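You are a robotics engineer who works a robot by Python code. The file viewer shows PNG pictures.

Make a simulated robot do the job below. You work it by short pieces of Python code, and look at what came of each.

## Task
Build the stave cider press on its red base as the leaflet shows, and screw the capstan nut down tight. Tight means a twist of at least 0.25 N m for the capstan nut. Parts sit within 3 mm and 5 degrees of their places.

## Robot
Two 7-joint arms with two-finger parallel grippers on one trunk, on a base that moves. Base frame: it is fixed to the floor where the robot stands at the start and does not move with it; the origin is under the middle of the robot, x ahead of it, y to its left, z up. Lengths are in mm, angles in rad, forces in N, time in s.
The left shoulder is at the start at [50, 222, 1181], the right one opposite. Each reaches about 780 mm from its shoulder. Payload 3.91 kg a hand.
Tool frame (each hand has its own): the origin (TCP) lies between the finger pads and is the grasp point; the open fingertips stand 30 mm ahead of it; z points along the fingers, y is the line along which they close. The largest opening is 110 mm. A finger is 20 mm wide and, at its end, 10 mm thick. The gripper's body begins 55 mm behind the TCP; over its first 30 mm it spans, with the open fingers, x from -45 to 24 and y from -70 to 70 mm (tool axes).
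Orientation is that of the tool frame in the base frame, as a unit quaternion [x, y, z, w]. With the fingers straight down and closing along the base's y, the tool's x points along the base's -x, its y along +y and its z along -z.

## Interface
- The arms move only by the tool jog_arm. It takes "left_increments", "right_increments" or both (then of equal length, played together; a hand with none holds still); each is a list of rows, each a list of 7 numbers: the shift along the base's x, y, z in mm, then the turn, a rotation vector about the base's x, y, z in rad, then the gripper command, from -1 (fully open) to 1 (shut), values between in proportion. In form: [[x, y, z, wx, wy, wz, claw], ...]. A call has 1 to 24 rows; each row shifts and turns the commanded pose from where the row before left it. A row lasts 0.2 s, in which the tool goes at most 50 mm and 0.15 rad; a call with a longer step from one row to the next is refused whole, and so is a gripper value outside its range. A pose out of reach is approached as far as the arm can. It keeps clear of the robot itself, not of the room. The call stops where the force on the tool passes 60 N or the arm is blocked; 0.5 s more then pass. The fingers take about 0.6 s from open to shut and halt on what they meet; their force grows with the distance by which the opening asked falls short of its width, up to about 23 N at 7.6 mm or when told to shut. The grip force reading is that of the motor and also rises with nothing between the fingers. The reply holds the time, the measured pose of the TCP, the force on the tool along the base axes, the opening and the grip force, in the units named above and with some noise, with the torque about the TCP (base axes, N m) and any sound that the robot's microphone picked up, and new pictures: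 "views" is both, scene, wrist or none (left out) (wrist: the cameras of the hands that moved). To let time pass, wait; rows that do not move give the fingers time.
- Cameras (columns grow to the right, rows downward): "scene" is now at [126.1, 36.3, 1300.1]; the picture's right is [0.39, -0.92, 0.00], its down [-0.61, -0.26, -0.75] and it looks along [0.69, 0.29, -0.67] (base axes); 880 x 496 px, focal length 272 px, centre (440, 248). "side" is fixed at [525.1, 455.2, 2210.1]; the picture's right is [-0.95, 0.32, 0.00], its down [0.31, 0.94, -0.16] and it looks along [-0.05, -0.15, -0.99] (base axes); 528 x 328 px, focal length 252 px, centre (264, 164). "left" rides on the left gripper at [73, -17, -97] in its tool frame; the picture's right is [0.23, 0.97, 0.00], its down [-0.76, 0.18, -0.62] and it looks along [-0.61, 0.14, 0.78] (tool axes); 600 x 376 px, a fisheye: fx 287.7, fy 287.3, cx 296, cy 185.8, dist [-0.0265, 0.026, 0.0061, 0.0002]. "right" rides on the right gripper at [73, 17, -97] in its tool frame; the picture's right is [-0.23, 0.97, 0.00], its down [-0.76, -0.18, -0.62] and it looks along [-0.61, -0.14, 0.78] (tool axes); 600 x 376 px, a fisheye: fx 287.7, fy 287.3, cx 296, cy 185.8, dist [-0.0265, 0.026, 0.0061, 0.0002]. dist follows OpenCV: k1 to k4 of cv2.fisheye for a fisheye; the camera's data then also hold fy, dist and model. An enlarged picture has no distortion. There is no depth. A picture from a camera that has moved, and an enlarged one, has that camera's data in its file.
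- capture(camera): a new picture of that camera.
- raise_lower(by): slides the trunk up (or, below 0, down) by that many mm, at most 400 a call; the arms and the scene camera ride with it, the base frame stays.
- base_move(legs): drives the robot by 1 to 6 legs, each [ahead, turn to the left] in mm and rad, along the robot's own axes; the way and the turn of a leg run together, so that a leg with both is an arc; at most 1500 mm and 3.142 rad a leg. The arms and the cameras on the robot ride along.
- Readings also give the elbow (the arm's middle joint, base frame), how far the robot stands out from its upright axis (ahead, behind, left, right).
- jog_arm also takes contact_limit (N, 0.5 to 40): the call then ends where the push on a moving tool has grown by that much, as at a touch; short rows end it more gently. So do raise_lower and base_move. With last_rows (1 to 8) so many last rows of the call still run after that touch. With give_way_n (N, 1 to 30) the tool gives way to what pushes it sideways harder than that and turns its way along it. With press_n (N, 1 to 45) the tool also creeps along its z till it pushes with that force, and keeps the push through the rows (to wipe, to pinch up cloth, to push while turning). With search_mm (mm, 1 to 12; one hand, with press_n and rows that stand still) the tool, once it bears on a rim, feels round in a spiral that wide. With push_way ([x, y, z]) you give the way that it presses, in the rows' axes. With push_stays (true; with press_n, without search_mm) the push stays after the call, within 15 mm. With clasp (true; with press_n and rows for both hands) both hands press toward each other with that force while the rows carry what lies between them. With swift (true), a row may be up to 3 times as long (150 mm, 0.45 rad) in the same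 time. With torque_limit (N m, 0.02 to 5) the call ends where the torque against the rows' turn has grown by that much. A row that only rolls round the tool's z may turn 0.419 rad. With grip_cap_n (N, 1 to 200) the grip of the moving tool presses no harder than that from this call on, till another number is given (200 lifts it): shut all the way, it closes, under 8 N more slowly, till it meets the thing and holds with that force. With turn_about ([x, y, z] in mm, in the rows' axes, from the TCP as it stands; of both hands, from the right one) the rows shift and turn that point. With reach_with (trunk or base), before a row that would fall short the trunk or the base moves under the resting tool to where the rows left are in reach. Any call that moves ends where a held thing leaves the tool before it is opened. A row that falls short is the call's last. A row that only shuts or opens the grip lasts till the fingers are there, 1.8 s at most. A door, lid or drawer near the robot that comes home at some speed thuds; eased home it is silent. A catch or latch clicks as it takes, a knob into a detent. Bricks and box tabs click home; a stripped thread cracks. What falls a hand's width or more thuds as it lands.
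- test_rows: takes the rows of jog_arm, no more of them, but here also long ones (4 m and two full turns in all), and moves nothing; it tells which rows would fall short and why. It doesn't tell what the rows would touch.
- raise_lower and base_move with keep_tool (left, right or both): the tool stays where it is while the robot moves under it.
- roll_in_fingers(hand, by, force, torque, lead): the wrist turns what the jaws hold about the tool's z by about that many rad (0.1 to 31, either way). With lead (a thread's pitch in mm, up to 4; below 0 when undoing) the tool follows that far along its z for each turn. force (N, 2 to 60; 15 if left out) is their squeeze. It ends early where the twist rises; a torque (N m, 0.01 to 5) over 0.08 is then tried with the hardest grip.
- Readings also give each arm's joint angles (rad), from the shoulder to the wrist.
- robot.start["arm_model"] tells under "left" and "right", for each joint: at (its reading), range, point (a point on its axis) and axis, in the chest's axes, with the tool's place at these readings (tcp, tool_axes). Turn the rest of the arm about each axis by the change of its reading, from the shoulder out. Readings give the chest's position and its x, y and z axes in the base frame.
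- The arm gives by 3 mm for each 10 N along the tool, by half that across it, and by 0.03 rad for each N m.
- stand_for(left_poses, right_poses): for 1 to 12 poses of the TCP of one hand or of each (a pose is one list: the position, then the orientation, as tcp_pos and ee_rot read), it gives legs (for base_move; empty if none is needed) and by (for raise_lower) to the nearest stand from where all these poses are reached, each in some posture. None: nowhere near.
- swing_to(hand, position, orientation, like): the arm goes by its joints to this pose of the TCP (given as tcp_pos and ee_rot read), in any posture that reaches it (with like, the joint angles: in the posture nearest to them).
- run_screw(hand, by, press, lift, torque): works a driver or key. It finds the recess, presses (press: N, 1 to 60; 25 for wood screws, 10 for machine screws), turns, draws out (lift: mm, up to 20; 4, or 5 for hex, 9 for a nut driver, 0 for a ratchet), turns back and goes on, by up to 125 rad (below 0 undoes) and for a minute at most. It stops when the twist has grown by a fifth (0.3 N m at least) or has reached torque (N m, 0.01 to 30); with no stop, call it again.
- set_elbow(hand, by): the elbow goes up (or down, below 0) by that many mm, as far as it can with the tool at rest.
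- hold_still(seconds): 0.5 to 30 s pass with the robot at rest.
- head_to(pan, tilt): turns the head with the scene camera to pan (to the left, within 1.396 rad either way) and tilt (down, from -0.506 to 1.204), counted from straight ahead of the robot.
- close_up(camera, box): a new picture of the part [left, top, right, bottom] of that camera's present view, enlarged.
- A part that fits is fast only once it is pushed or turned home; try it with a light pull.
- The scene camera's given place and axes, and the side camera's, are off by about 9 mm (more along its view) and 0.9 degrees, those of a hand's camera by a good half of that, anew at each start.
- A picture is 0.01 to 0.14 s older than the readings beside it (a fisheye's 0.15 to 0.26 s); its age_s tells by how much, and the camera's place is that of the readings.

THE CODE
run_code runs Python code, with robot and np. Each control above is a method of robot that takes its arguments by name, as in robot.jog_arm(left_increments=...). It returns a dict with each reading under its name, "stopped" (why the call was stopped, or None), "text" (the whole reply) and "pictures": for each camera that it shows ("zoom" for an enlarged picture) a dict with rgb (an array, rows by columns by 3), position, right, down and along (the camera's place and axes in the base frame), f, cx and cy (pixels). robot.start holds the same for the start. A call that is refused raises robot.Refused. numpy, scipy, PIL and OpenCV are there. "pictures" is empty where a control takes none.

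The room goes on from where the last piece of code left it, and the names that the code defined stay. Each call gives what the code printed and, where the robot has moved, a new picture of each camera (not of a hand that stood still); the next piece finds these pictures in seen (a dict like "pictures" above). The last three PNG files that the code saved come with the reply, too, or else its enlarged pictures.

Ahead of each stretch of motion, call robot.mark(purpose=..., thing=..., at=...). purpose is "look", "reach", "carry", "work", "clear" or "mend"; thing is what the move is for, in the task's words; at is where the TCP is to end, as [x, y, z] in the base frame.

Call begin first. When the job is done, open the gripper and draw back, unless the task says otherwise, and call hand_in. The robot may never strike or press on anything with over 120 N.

Request:
begin()

```text
The code runs in /workdir/runs/start0.
t: 0.0
left_tcp_pos: [390.2, 105.4, 1270.6]
left_ee_rot: [0.0, 1.0, 0.0, 0.0]
left_contact_force: [0.1, 0.3, -0.5]
left_ft_torque: [0.03, 0.03, 0.04]
left_gripper_width: 110.2
left_finger_force: 0.1
left_joint angles: [2.122, 0.468, -1.375, 1.506, -1.061, 2.011, -1.934]
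left_elbow: [281.7, 339.7, 1329.2]
right_tcp_pos: [308.8, -146.7, 1306.0]
right_ee_rot: [0.001, 1.0, -0.001, 0.0]
right_contact_force: [-0.1, -0.3, -0.1]
right_ft_torque: [-0.02, -0.02, 0.0]
right_gripper_width: 110.2
right_finger_force: 0.0
right_joint angles: [2.368, 0.653, -1.457, 1.714, -0.792, 2.011, -1.861]
right_elbow: [225.9, -388.9, 1360.4]
trunk travel left (down, up): [-423.0, 59.0]
robot x, y, heading: [-1.0, -3.0, -0.005]
stands out: [435.0, 293.0, 406.0, 451.0]
chest position: [-0.0, -0.7, 1181.2]
chest axes: [[1.0, 0.0, 0.0], [0.0, 1.0, 0.0], [0.0, 0.0, 1.0]]
head pan, tilt: [0.4, 0.728]
at 0 s; pictures: scene, right, left, side
```

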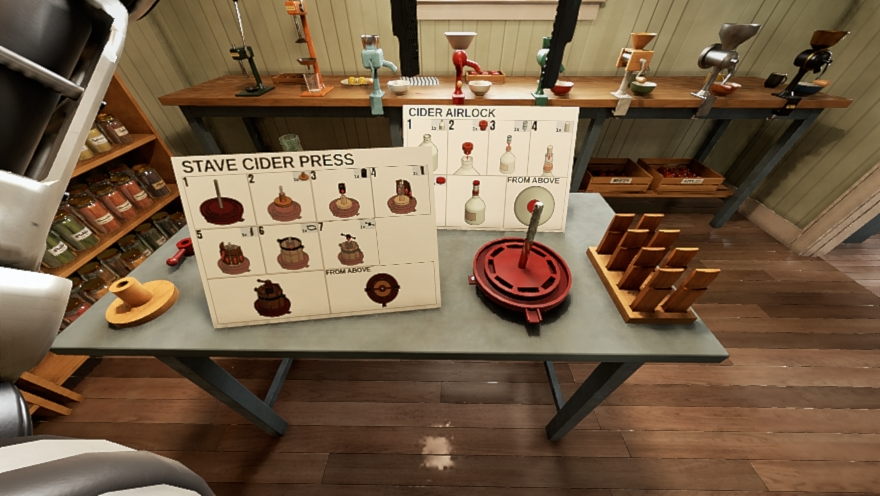

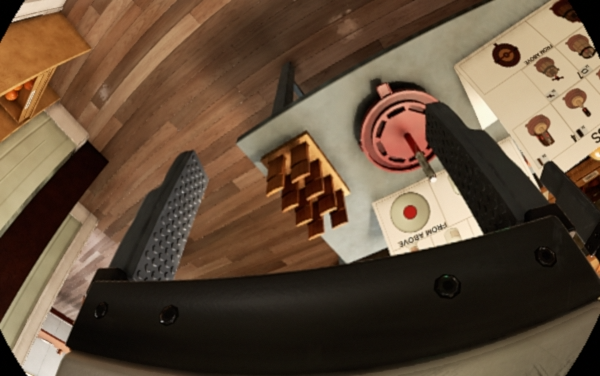

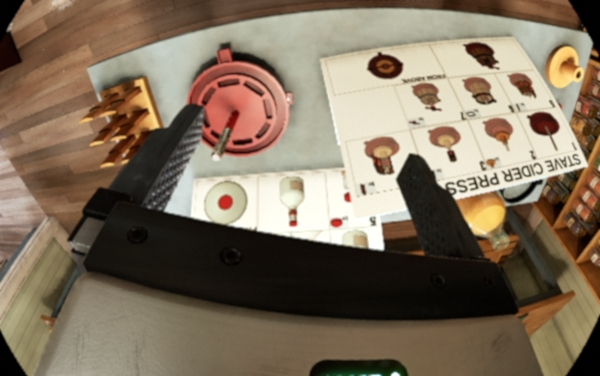

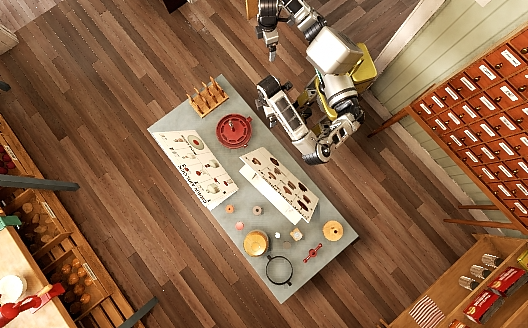

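```python
from PIL import Image
import json
print(robot.start.keys())
def save(p,name,scale=1):
    im=Image.fromarray(np.asarray(p['rgb']).astype('uint8'))
    if scale!=1: im=im.resize((int(im.width*scale),int(im.height*scale)),Image.LANCZOS)
    im.save(name)
def cu(cam,box,name):
    r=robot.close_up(camera=cam,box=box)
    p=r['pictures']['zoom']
    save(p,name)
    return p
z1=cu('scene',[165,140,445,335],'z1.png')
print({k:v for k,v in z1.items() if k!='rgb'},z1['rgb'].shape)
z2=cu('side',[140,60,370,310],'z2.png')
z3=cu('scene',[450,190,740,350],'z3.png')
print(robot.start['arm_model'])
```

```text
dict_keys(['stopped', 'text', 't', 'left_tcp_pos', 'left_ee_rot', 'left_contact_force', 'left_ft_torque', 'left_gripper_width', 'left_finger_force', 'left_joint angles', 'left_elbow', 'right_tcp_pos', 'right_ee_rot', 'right_contact_force', 'right_ft_torque', 'right_gripper_width', 'right_finger_force', 'right_joint angles', 'right_elbow', 'trunk travel left (down, up)', 'robot x, y, heading', 'stands out', 'chest position', 'chest axes', 'head pan, tilt', 'pictures', 'arm_model'])
{'position': array([ 126.1,   36.3, 1300.1]), 'right': array([ 0.3887, -0.9213,  0.    ]), 'down': array([-0.6129, -0.2586, -0.7467]), 'along': array([ 0.6879,  0.2903, -0.6652]), 'f': 692.3, 'cx': 783.4, 'cy': 274.7, 'age_s': 0.098} (496, 880, 3)
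{'left': {'at': [2.12215, 0.46722, -1.37549, 1.50604, -1.06133, 2.00992, -1.93452], 'range': [[-1.15192, 2.96706], [-0.40143, 2.56563], [-2.56563, 2.56563], [0.03491, 2.51327], [-2.86234, 2.86234], [-2.00713, 2.00713], [-3.00197, 3.00197]], 'point': [[50.0, 157.8, 0.0], [50.0, 222.2, 0.0], [117.9, 262.4, 41.8], [281.8, 338.7, 147.1], [326.4, 271.0, 195.2], [389.8, 105.5, 278.7], [389.8, 105.5, 223.7]], 'axis': [[0.0, -1.0, 0.0], [-0.5239, 0.0, 0.8518], [-0.7605, -0.4503, -0.4678], [0.5884, -0.1732, -0.7898], [-0.3233, 0.8449, -0.4262], [0.934, 0.3573, -0.0001], [-0.0003, 0.001, 1.0]], 'slides': [False, False, False, False, False, False, False], 'tcp': [389.8, 105.3, 88.7], 'tool_axes': [[-1.0, -0.0017, -0.0003], [-0.0017, 1.0, -0.001], [0.0003, -0.001, -1.0]]}, 'right': {'at': [2.36911, 0.65293, -1.45752, 1.71322, -0.79168, 2.00992, -1.86], 'range': [[-1.15192, 2.96706], [-0.40143, 2.56563], [-2.56563, 2.56563], [0.03491, 2.51327], [-2.86234, 2.86234], [-2.00713, 2.00713], [-3.00197, 3.00197]], 'point': [[50.0, -157.8, 0.0], [50.0, -222.2, 0.0], [99.5, -276.5, 50.8], [221.8, -387.2, 179.5], [257.5, -317.1, 231.4], [308.1, -147.2, 314.7], [308.0, -147.2, 259.7]], 'axis': [[0.0, -1.0, 0.0], [0.7162, 0.0, -0.6979], [0.5544, -0.6075, 0.5689], [-0.7595, -0.0898, 0.6442], [0.2581, 0.8675, 0.4253], [-0.9585, 0.285, 0.0004], [-0.0003, 0.0002, -1.0]], 'slides': [False, False, False, False, False, False, False], 'tcp': [308.0, -147.2, 124.7], 'tool_axes': [[-1.0, -0.0001, 0.0003], [-0.0001, 1.0, 0.0002], [-0.0003, 0.0002, -1.0]]}}
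at 0 s; pictures: z1.png, z2.png, z3.png
```

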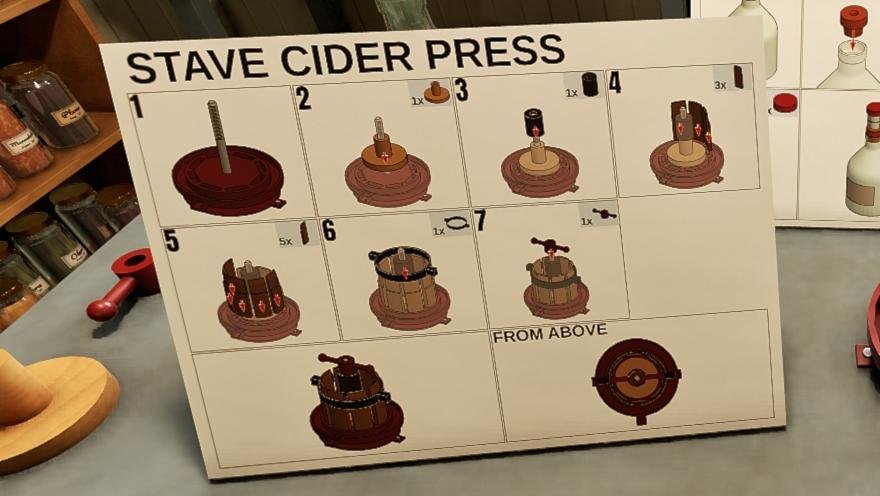

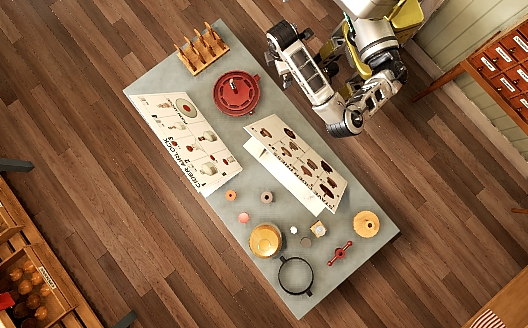

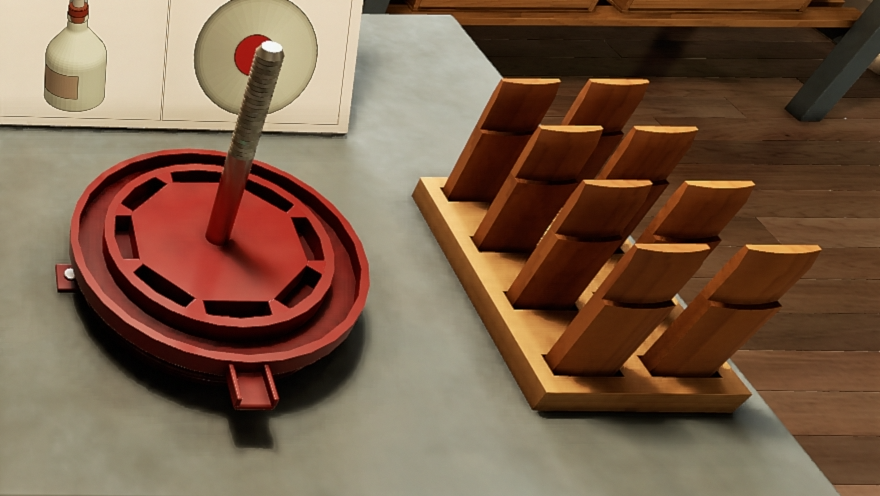

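```python
z1=cu('scene',[175,160,315,230],'z1.png')
z2=cu('scene',[300,155,440,230],'z2.png')
z3=cu('scene',[185,215,325,285],'z3.png')
```

```text
at 0 s; pictures: z1.png, z2.png, z3.png
```

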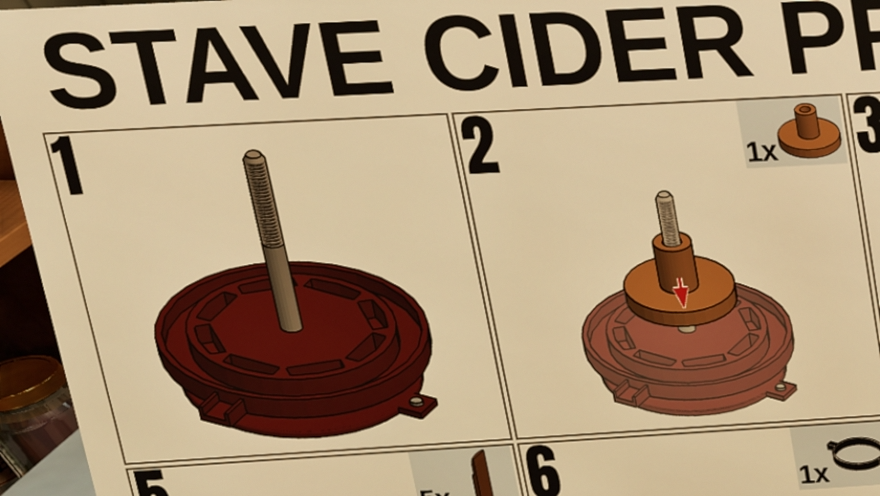

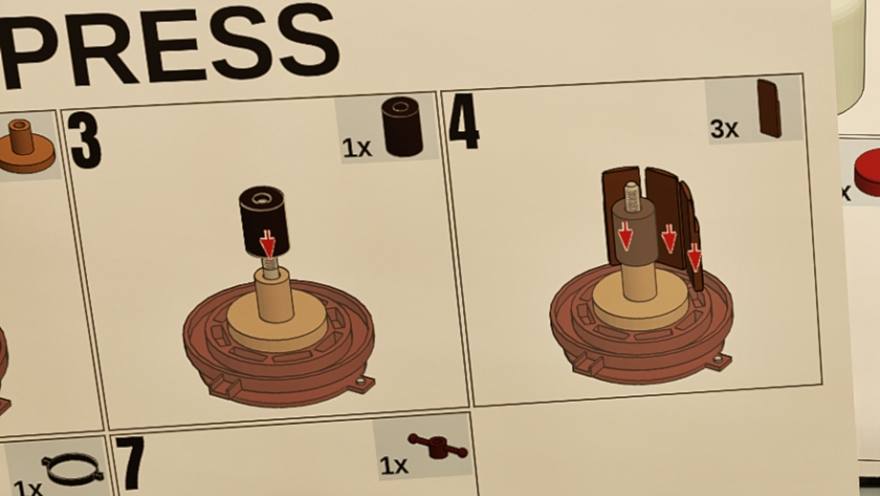

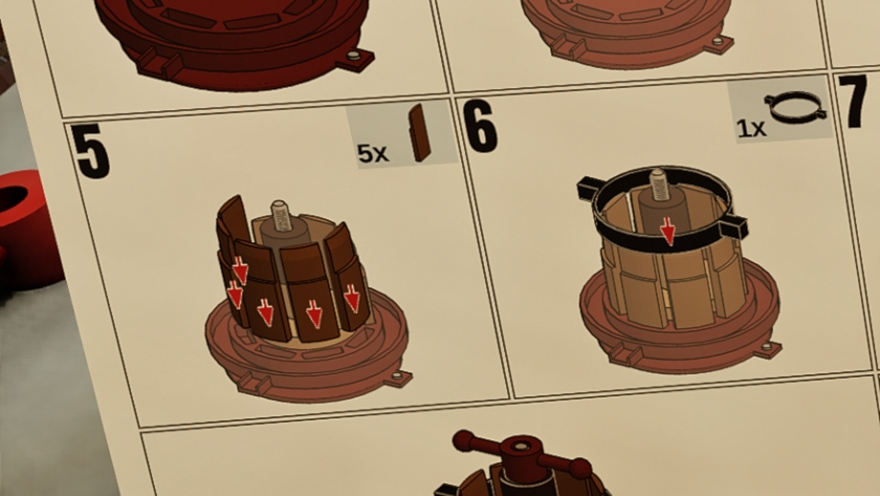

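```python
z1=cu('scene',[305,210,445,315],'z1.png')
z2=cu('scene',[225,265,325,325],'z2.png')
z3=cu('side',[215,190,355,300],'z3.png')
save(z3,'z3.png',2)
```

```text
at 0 s; pictures: z1.png, z2.png, z3.png
```

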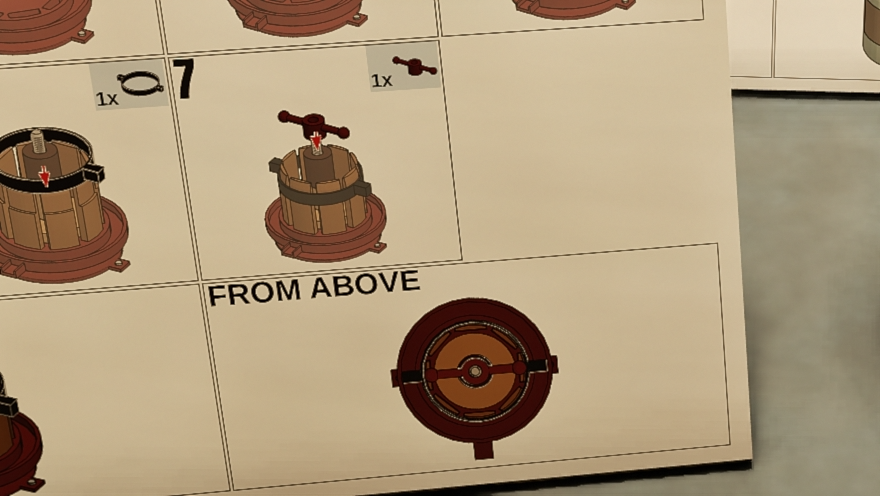

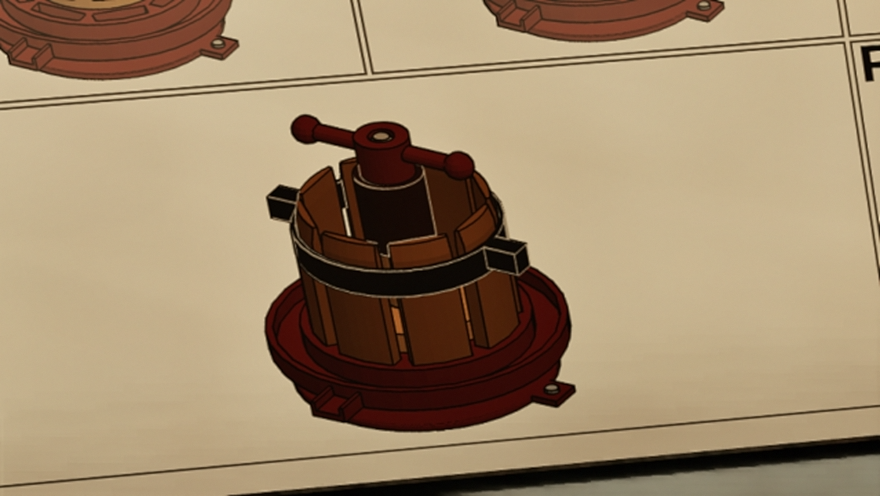

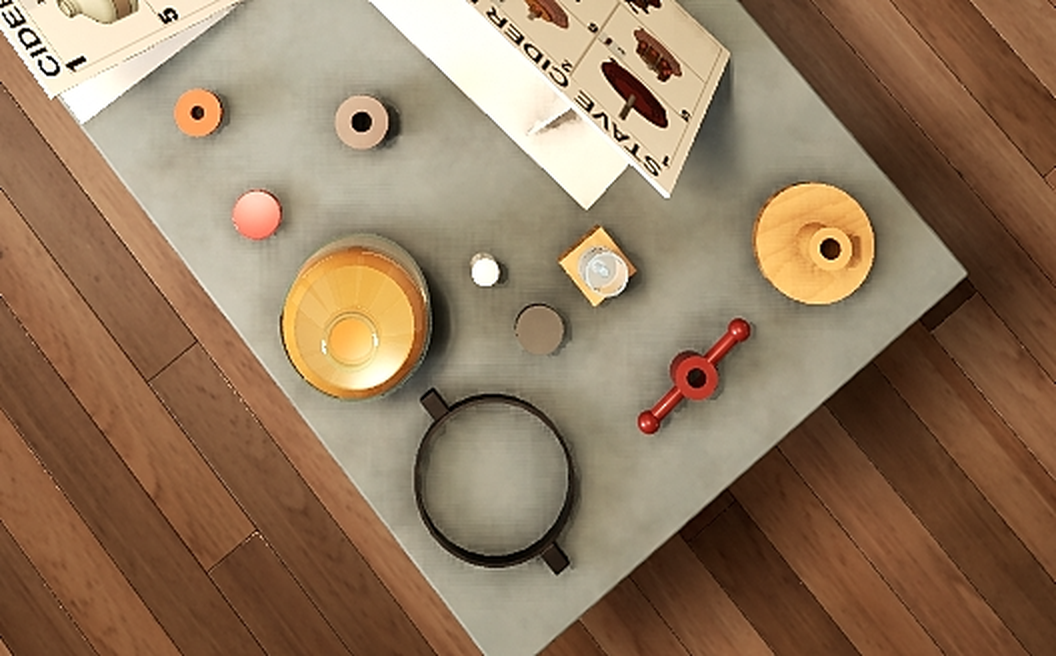

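```python
import cv2
from scipy.spatial.transform import Rotation as Rot
np.set_printoptions(precision=3,suppress=True,linewidth=160)
def ray(p,u,v):
    if p.get('dist') is not None and p.get('model','').startswith('fish'):
        K=np.array([[p['f'],0,p['cx']],[0,p.get('fy',p['f']),p['cy']],[0,0,1.]])
        xy=cv2.fisheye.undistortPoints(np.array([[[u,v]]],float),K,np.array(p['dist'],float))[0,0]
    else:
        xy=[(u-p['cx'])/p['f'],(v-p['cy'])/p.get('fy',p['f'])]
    d=np.array(p['right'])*xy[0]+np.array(p['down'])*xy[1]+np.array(p['along'])
    return np.array(p['position'],float),d/np.linalg.norm(d)
def proj(p,X):
    X=np.atleast_2d(np.array(X,float))-np.array(p['position'])
    M=np.array([p['right'],p['down'],p['along']])
    c=X@np.linalg.inv(M)
    if p.get('dist') is not None and p.get('model','').startswith('fish'):
        r=np.hypot(c[:,0],c[:,1]); th=np.arctan2(r,c[:,2]); k=p['dist']
        td=th*(1+k[0]*th**2+k[1]*th**4+k[2]*th**6+k[3]*th**8)
        xy=c[:,:2]*(td/np.maximum(r,1e-9))[:,None]
    else: xy=c[:,:2]/c[:,2:]
    return np.c_[xy[:,0]*p['f']+p['cx'],xy[:,1]*p.get('fy',p['f'])+p['cy']]
def onz(p,u,v,z):
    o,d=ray(p,u,v); return o+d*(z-o[2])/d[2]
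def tri(*obs):
    A=np.zeros((3,3));b=np.zeros(3);R=[]
    for p,u,v in obs:
        o,d=ray(p,u,v);P=np.eye(3)-np.outer(d,d);A+=P;b+=P@o;R.append((o,P))
    X=np.linalg.solve(A,b)
    return X,[round(float(np.linalg.norm(P@(X-o))),1) for o,P in R]
S0=robot.start['pictures']
for k,p in S0.items(): print(k,{a:b for a,b in p.items() if a!='rgb'})
sc,sd,lf,rt=S0['scene'],S0['side'],S0['left'],S0['right']
print('near right',tri((sc,729,355),(sd,221,74),(rt,236,141),(lf,87,68)))
print('near left',tri((sc,51,349),(sd,359,237)))
print('far right',tri((sc,600,194),(sd,147,129)))
zA=cu('side',[170,65,270,160],'z1.png');save(zA,'z1.png',2)
zB=cu('scene',[395,100,585,240],'z2.png')
zC=cu('scene',[70,225,230,345],'z3.png')
```

```text
scene {'position': array([ 126.1,   36.3, 1300.1]), 'right': array([ 0.389, -0.921,  0.   ]), 'down': array([-0.613, -0.259, -0.747]), 'along': array([ 0.688,  0.29 , -0.665]), 'f': 272.2, 'cx': 440.0, 'cy': 248.0, 'age_s': 0.098}
right {'position': array([ 235. , -130.4, 1402.2]), 'right': array([0.227, 0.974, 0.   ]), 'down': array([ 0.761, -0.177,  0.624]), 'along': array([ 0.608, -0.141, -0.782]), 'f': 287.7, 'cx': 296.0, 'cy': 185.8, 'fy': 287.3, 'dist': array([-0.026,  0.026,  0.006,  0.   ]), 'model': 'fisheye', 'age_s': 0.202}
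left {'position': array([ 318.1,   88.3, 1367.3]), 'right': array([-0.229,  0.974, -0.002]), 'down': array([0.761, 0.18 , 0.623]), 'along': array([ 0.607,  0.141, -0.782]), 'f': 287.7, 'cx': 296.0, 'cy': 185.8, 'fy': 287.3, 'dist': array([-0.026,  0.026,  0.006,  0.   ]), 'model': 'fisheye', 'age_s': 0.197}
side {'position': array([ 525.1,  455.2, 2210.1]), 'right': array([-0.949,  0.316,  0.   ]), 'down': array([ 0.311,  0.936, -0.162]), 'along': array([-0.051, -0.153, -0.987]), 'f': 251.9, 'cx': 264.0, 'cy': 164.0, 'age_s': 0.094}
near right (array([ 518.294, -333.274,  848.502]), [9.8, 7.9, 7.7, 8.8])
near left (array([ 90.145, 772.689, 836.313]), [11.2, 11.2])
far right (array([1007.793, -138.811,  863.412]), [5.8, 5.8])
at 0 s; pictures: z1.png, z2.png, z3.png
```

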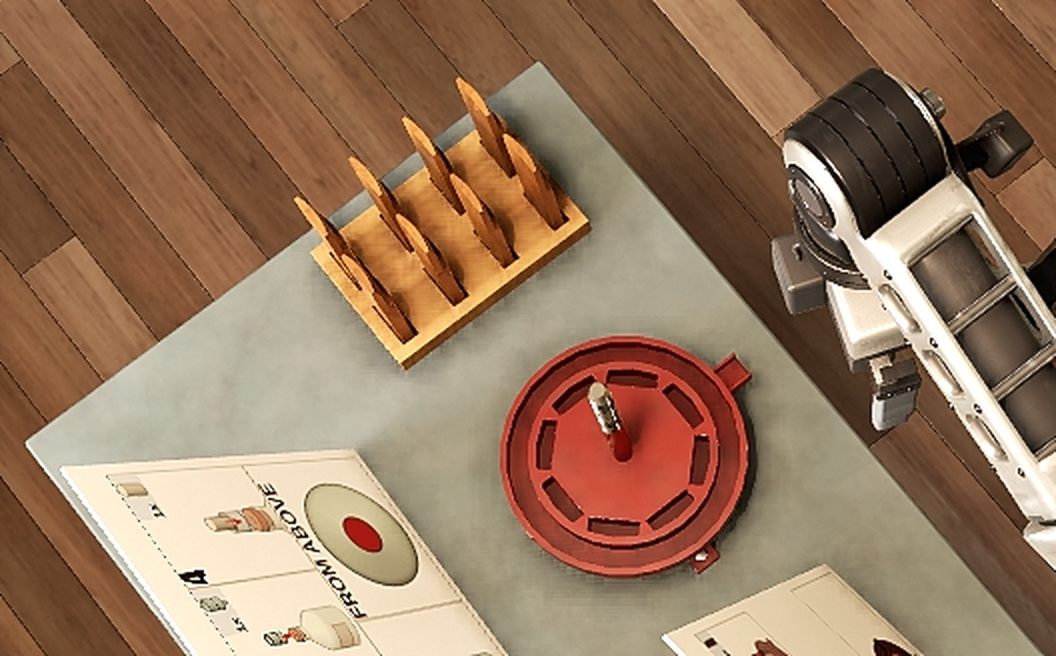

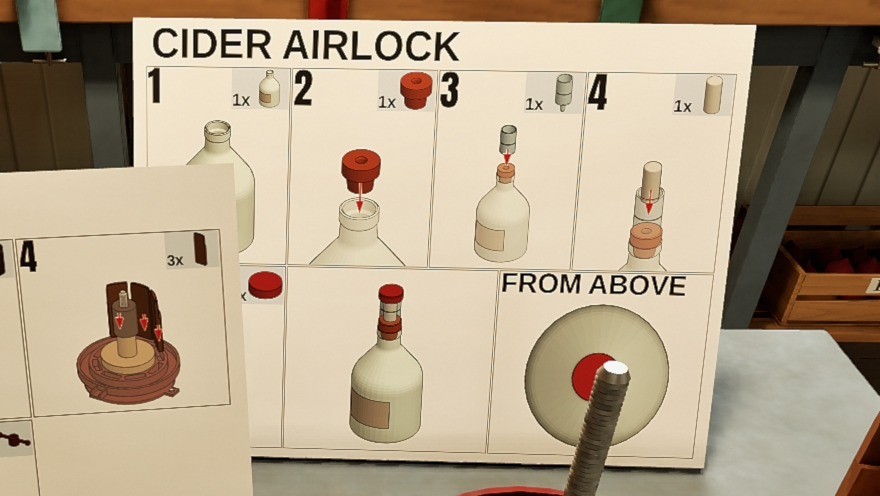

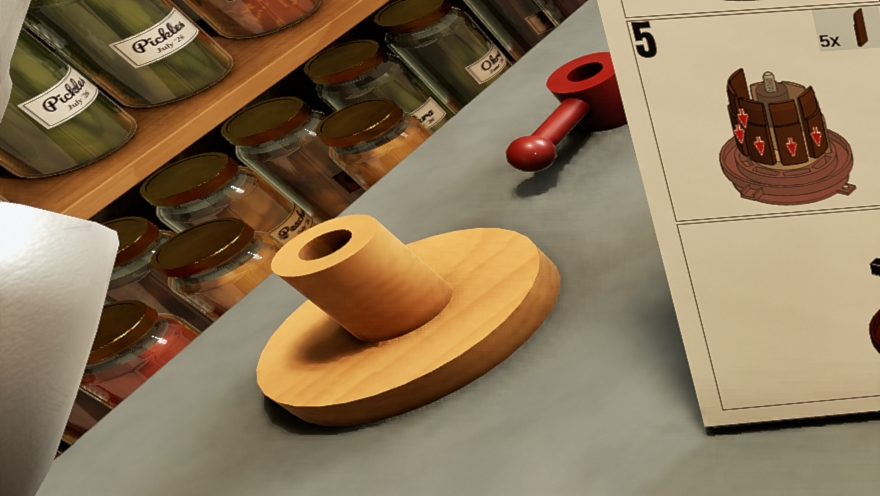

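```python
zP=z3
for n,(u,v,z) in dict(plate=(814,243,865),platetop=(830,249,910),nut=(696,377,880),ball1=(739,329,870),ball2=(648,423,870),hoop=(493,480,865),lug1=(432,402,865),lug2=(557,560,865),block=(362,122,900),solid=(540,329,880),bottle=(350,340,1080),lock=(603,272,940),white=(485,272,900),bung=(198,112,880),cap=(257,214,865),corner=(967,272,850),leaf_tl=(668,197,1060),leaf_bl=(730,52,850),leaf_back=(587,208,850)).items():
    print(n,onz(zP,u/2,v/2,z))
zS=cu('scene',[455,190,595,335],'z1.png')
zR=cu('scene',[580,200,730,335],'z2.png')
zD=cu('side',[205,105,265,155],'z3.png');save(zD,'z3.png',2)
print('leaflet top l',tri((sc,171,157),(sd,309,223)))
print('leaflet top r',tri((sc,432,146),(sd,238,157)))
print('leaflet2 top r',tri((sc,579,106),(sd,153,133)))
print('leaflet2 top l',tri((sc,402,105),(sd,211,210)))
```

```text
plate [227.009 691.827 865.   ]
platetop [225.981 692.727 910.   ]
nut [364.737 760.779 880.   ]
ball1 [314.861 737.667 870.   ]
ball2 [415.205 785.37  870.   ]
hoop [555.297 788.459 865.   ]
lug1 [584.265 712.192 865.   ]
lug2 [524.915 865.813 865.   ]
block [566.594 469.085 900.   ]
solid [477.341 682.041 880.   ]
bottle [ 617.431  611.797 1080.   ]
lock [415.759 645.679 940.   ]
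white [506.853 620.235 900.   ]
bung [700.213 416.03  880.   ]
cap [679.18  515.551 865.   ]
corner [105.256 759.871 850.   ]
leaf_tl [ 361.783  591.9   1060.   ]
leaf_bl [235.684 515.108 850.   ]
leaf_back [403.031 603.206 850.   ]
leaflet top l (array([ 357.255,  590.646, 1117.58 ]), [11.4, 11.4])
leaflet top r (array([ 563.555,  227.177, 1117.497]), [8.5, 8.5])
leaflet2 top r (array([ 892.554,    3.448, 1126.801]), [4.5, 4.5])
leaflet2 top l (array([ 746.942,  400.363, 1121.842]), [3.2, 3.2])
at 0 s; pictures: z1.png, z2.png, z3.png
```

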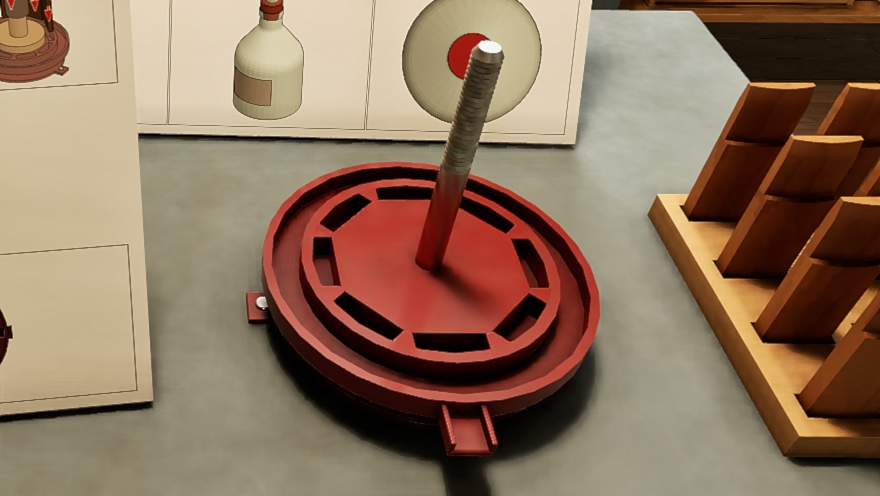

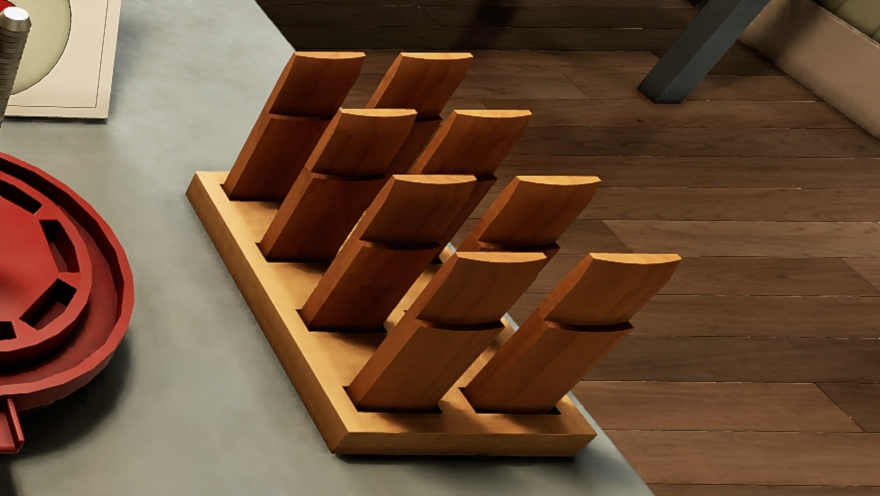

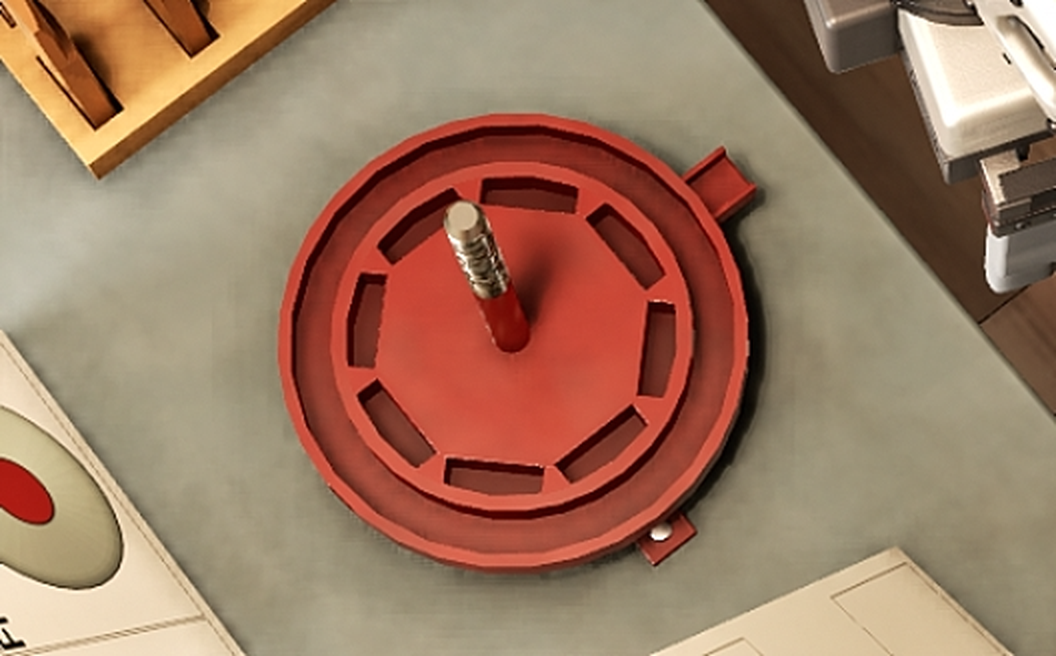

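```python
zE=cu('side',[220,0,440,180],'z1.png');save(zE,'z1.png',2)
save(sd,'z2.png',2)
zF=cu('side',[225,135,335,235],'z3.png');save(zF,'z3.png',2)
print('spindle top',tri((zS,490,47),(zD,464/2,218/2)))
print('spindle foot',tri((zS,429,260),(zD,511/2,335/2)))
q=[0,1,0,0]
print(robot.stand_for(right_poses=[[760,-150,950]+q,[560,40,1000]+q])['text'])
print(robot.stand_for(left_poses=[[555,788,880]+q])['text'])
print(robot.test_rows(left_increments=[[-163,587,0,0,0,0,-1],[0,0,-370,0,0,0,-1]]))
```

```text
spindle top (array([ 553.736,   31.538, 1051.275]), [2.7, 2.7])
spindle foot (array([553.533,  31.129, 902.32 ]), [3.4, 3.4])
legs: [[225.0, 0.0], [0.0, 0.262]]
by: 0.0
legs: [[0.0, -1.571], [-450.0, 0.0], [0.0, 1.309]]
by: -100.0
{'stopped': None, 'text': 'left hand would fall short: row 1, 2 (row 1: joint 1, 6 at its end (1 is at the shoulder); short by 340.0 mm and 0.0 rad; another posture of the arm reaches the last pose; with reach_with the robot looks for a place from which the rows are in reach)', 'left hand would fall short': 'row 1, 2 (row 1: joint 1, 6 at its end (1 is at the shoulder); short by 340.0 mm and 0.0 rad; another posture of the arm reaches the last pose; with reach_with the robot looks for a place from which the rows are in reach)', 'pictures': {}}
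at 0 s; pictures: scene, side, z1.png, z2.png, z3.png
```

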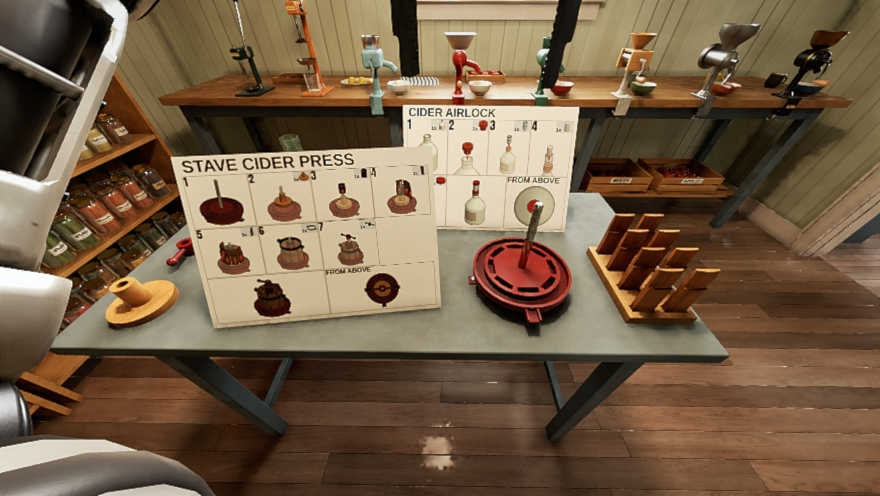

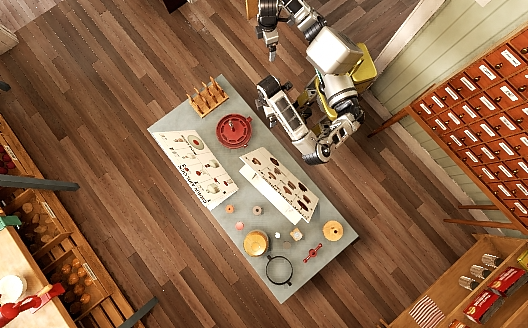

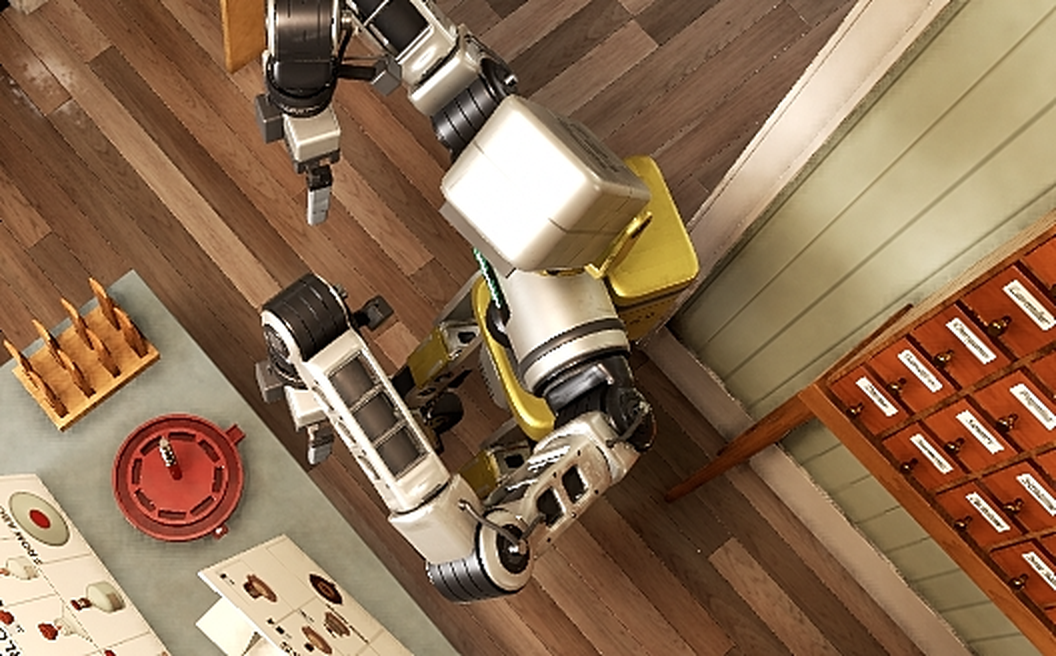

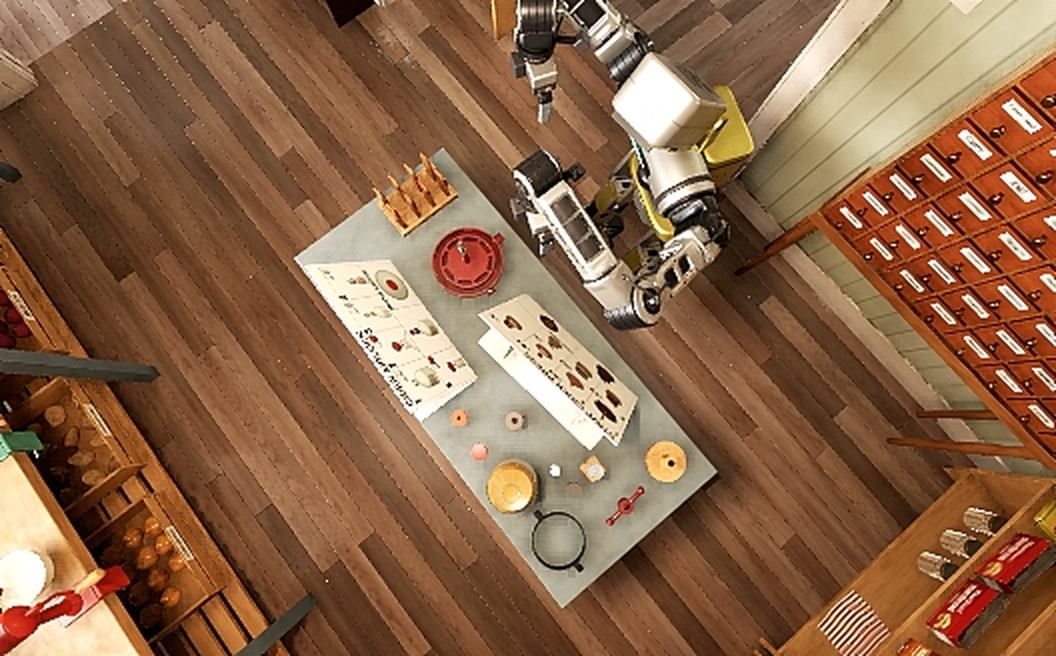

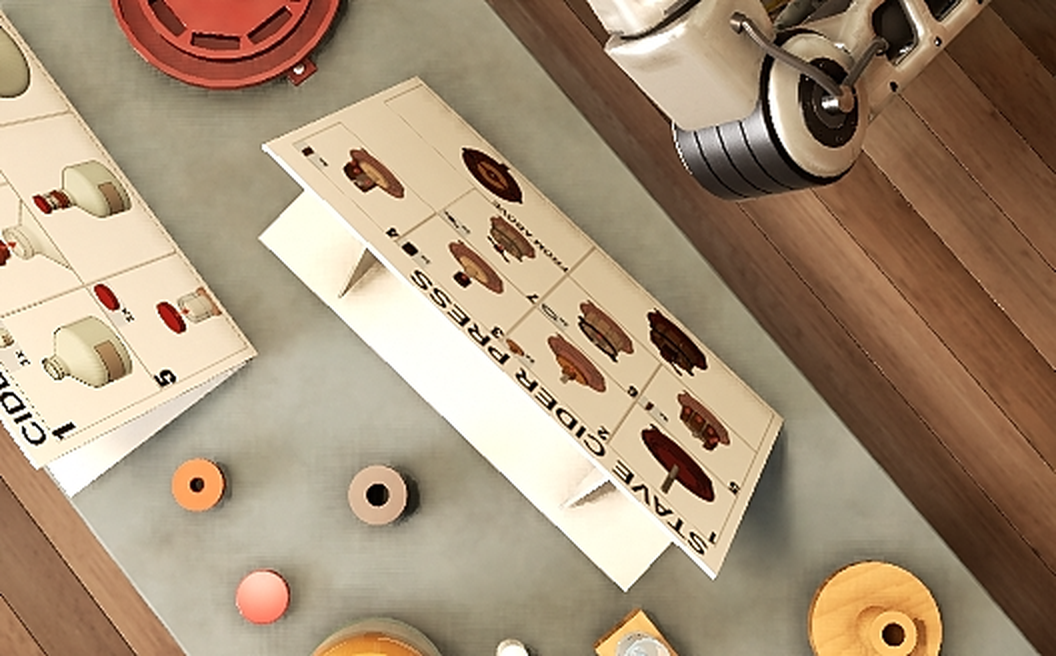

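```python
AM=robot.start['arm_model']
def fk_chest(hand,q):
    m=AM[hand];R=np.eye(3);t=np.zeros(3);pts=[];axs=[]
    for i in range(7):
        p=R@np.array(m['point'][i])+t;a=R@np.array(m['axis'][i]);a/=np.linalg.norm(a)
        pts.append(p);axs.append(a)
        th=q[i]-m['at'][i];K=np.array([[0,-a[2],a[1]],[a[2],0,-a[0]],[-a[1],a[0],0]])
        Ri=np.eye(3)+np.sin(th)*K+(1-np.cos(th))*K@K
        R=Ri@R;t=Ri@(t-p)+p
    return R@np.array(m['tcp'])+t,R@np.array(m['tool_axes']).T,np.array(pts),np.array(axs)
for h in ('left','right'):
    print(h,fk_chest(h,np.zeros(7)))
for n,(u,v) in dict(pelv1=(474,285),pelv2=(487,345),pelv3=(530,435),pelv4=(555,425),hip=(485,385),chest1=(478,250),chest2=(497,305),back1=(698,270),back2=(650,160),knee_r=(400,385),knee_l=(470,490),wheel=(445,415)).items():
    print(n,[onz(zE,u/2,v/2,z).round() for z in (1100,900,800,700,450,100)])
zG=cu('side',[180,70,236,122],'z1.png');save(zG,'z1.png',2)
zH=cu('right',[240,120,370,250],'z2.png');save(zH,'z2.png',2)
zI=cu('left',[170,35,310,170],'z3.png');save(zI,'z3.png',2)
print({k:v for k,v in zH.items() if k!='rgb'})
```

```text
left (array([  50.051,  221.963, -775.592]), array([[-1., -0.,  0.],
       [-0.,  1., -0.],
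       [-0., -0., -1.]]), array([[  50.   ,  157.8  ,    0.   ],
       [  50.   ,  222.2  ,    0.   ],
       [  50.038,  222.178,  -89.296],
       [  70.01 ,  222.1  , -297.56 ],
       [  50.004,  222.114, -389.679],
       [  50.006,  222.038, -585.592],
       [  50.072,  222.032, -640.592]]), array([[ 0., -1.,  0.],
       [ 1.,  0.,  0.],
       [-0.,  0.,  1.],
       [-0., -1.,  0.],
       [-0.,  0.,  1.],
       [-0., -1.,  0.],
       [-0.,  0.,  1.]]))
right (array([  50.123, -222.277, -775.559]), array([[-1.,  0.,  0.],
       [ 0.,  1.,  0.],
       [-0.,  0., -1.]]), array([[  50.   , -157.8  ,    0.   ],
       [  50.   , -222.2  ,    0.   ],
       [  50.004, -222.24 ,  -89.327],
       [  70.04 , -222.2  , -297.592],
       [  50.033, -222.223, -389.688],
       [  50.037, -222.18 , -585.559],
       [  50.074, -222.255, -640.559]]), array([[ 0., -1.,  0.],
       [-1.,  0., -0.],
       [-0.,  0., -1.],
       [-0., -1., -0.],
       [ 0., -0., -1.],
       [-0., -1.,  0.],
       [ 0.,  0., -1.]]))
pelv1 [array([ 108.,  -31., 1100.]), array([  33., -118.,  900.]), array([  -4., -162.,  800.]), array([ -42., -206.,  700.]), array([-136., -315.,  450.]), array([-267., -469.,  100.])]
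pelv2 [array([ 121.,   52., 1100.]), array([ 48., -21., 900.]), array([ 12., -57., 800.]), array([-24., -93., 700.]), array([-115., -184.,  450.]), array([-243., -311.,  100.])]
pelv3 [array([ 112.,  182., 1100.]), array([ 37., 133., 900.]), array([ -0., 108., 800.]), array([-37.,  84., 700.]), array([-130.,   22.,  450.]), array([-261.,  -64.,  100.])]
pelv4 [array([  77.,  180., 1100.]), array([ -4., 130., 900.]), array([-44., 105., 800.]), array([-84.,  81., 700.]), array([-185.,   18.,  450.]), array([-327.,  -68.,  100.])]
hip [array([ 142.,  102., 1100.]), array([ 73.,  38., 900.]), array([ 39.,   6., 800.]), array([  5., -25., 700.]), array([ -82., -105.,  450.]), array([-202., -216.,  100.])]
chest1 [array([  86.,  -75., 1100.]), array([   7., -171.,  900.]), array([ -32., -218.,  800.]), array([ -72., -266.,  700.]), array([-171., -386.,  450.]), array([-309., -553.,  100.])]
chest2 [array([  90.,    5., 1100.]), array([ 11., -77., 900.]), array([ -28., -117.,  800.]), array([ -67., -158.,  700.]), array([-165., -259.,  450.]), array([-302., -401.,  100.])]
back1 [array([-175.,   42., 1100.]), array([-302.,  -33.,  900.]), array([-365.,  -70.,  800.]), array([-428., -107.,  700.]), array([-586., -201.,  450.]), array([-807., -331.,  100.])]
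back2 [array([-175., -124., 1100.]), array([-302., -229.,  900.]), array([-365., -281.,  800.]), array([-428., -333.,  700.]), array([-586., -463.,  450.]), array([-806., -646.,  100.])]
knee_r [array([ 245.,   68., 1100.]), array([195.,  -2., 900.]), array([169., -37., 800.]), array([144., -72., 700.]), array([  81., -159.,  450.]), array([  -7., -281.,  100.])]
knee_l [array([ 208.,  226., 1100.]), array([151., 184., 900.]), array([123., 163., 800.]), array([ 94., 143., 700.]), array([ 23.,  91., 450.]), array([-77.,  19., 100.])]
wheel [array([ 204.,  123., 1100.]), array([147.,  64., 900.]), array([118.,  34., 800.]), array([ 89.,   4., 700.]), array([ 17., -71., 450.]), array([ -84., -175.,  100.])]
{'position': array([ 235. , -130.4, 1402.2]), 'right': array([0.227, 0.974, 0.   ]), 'down': array([ 0.761, -0.177,  0.624]), 'along': array([ 0.608, -0.141, -0.782]), 'f': 1270.6, 'cx': 256.9, 'cy': 303.5, 'age_s': 0.202}
at 0 s; pictures: z1.png, z2.png, z3.png
```

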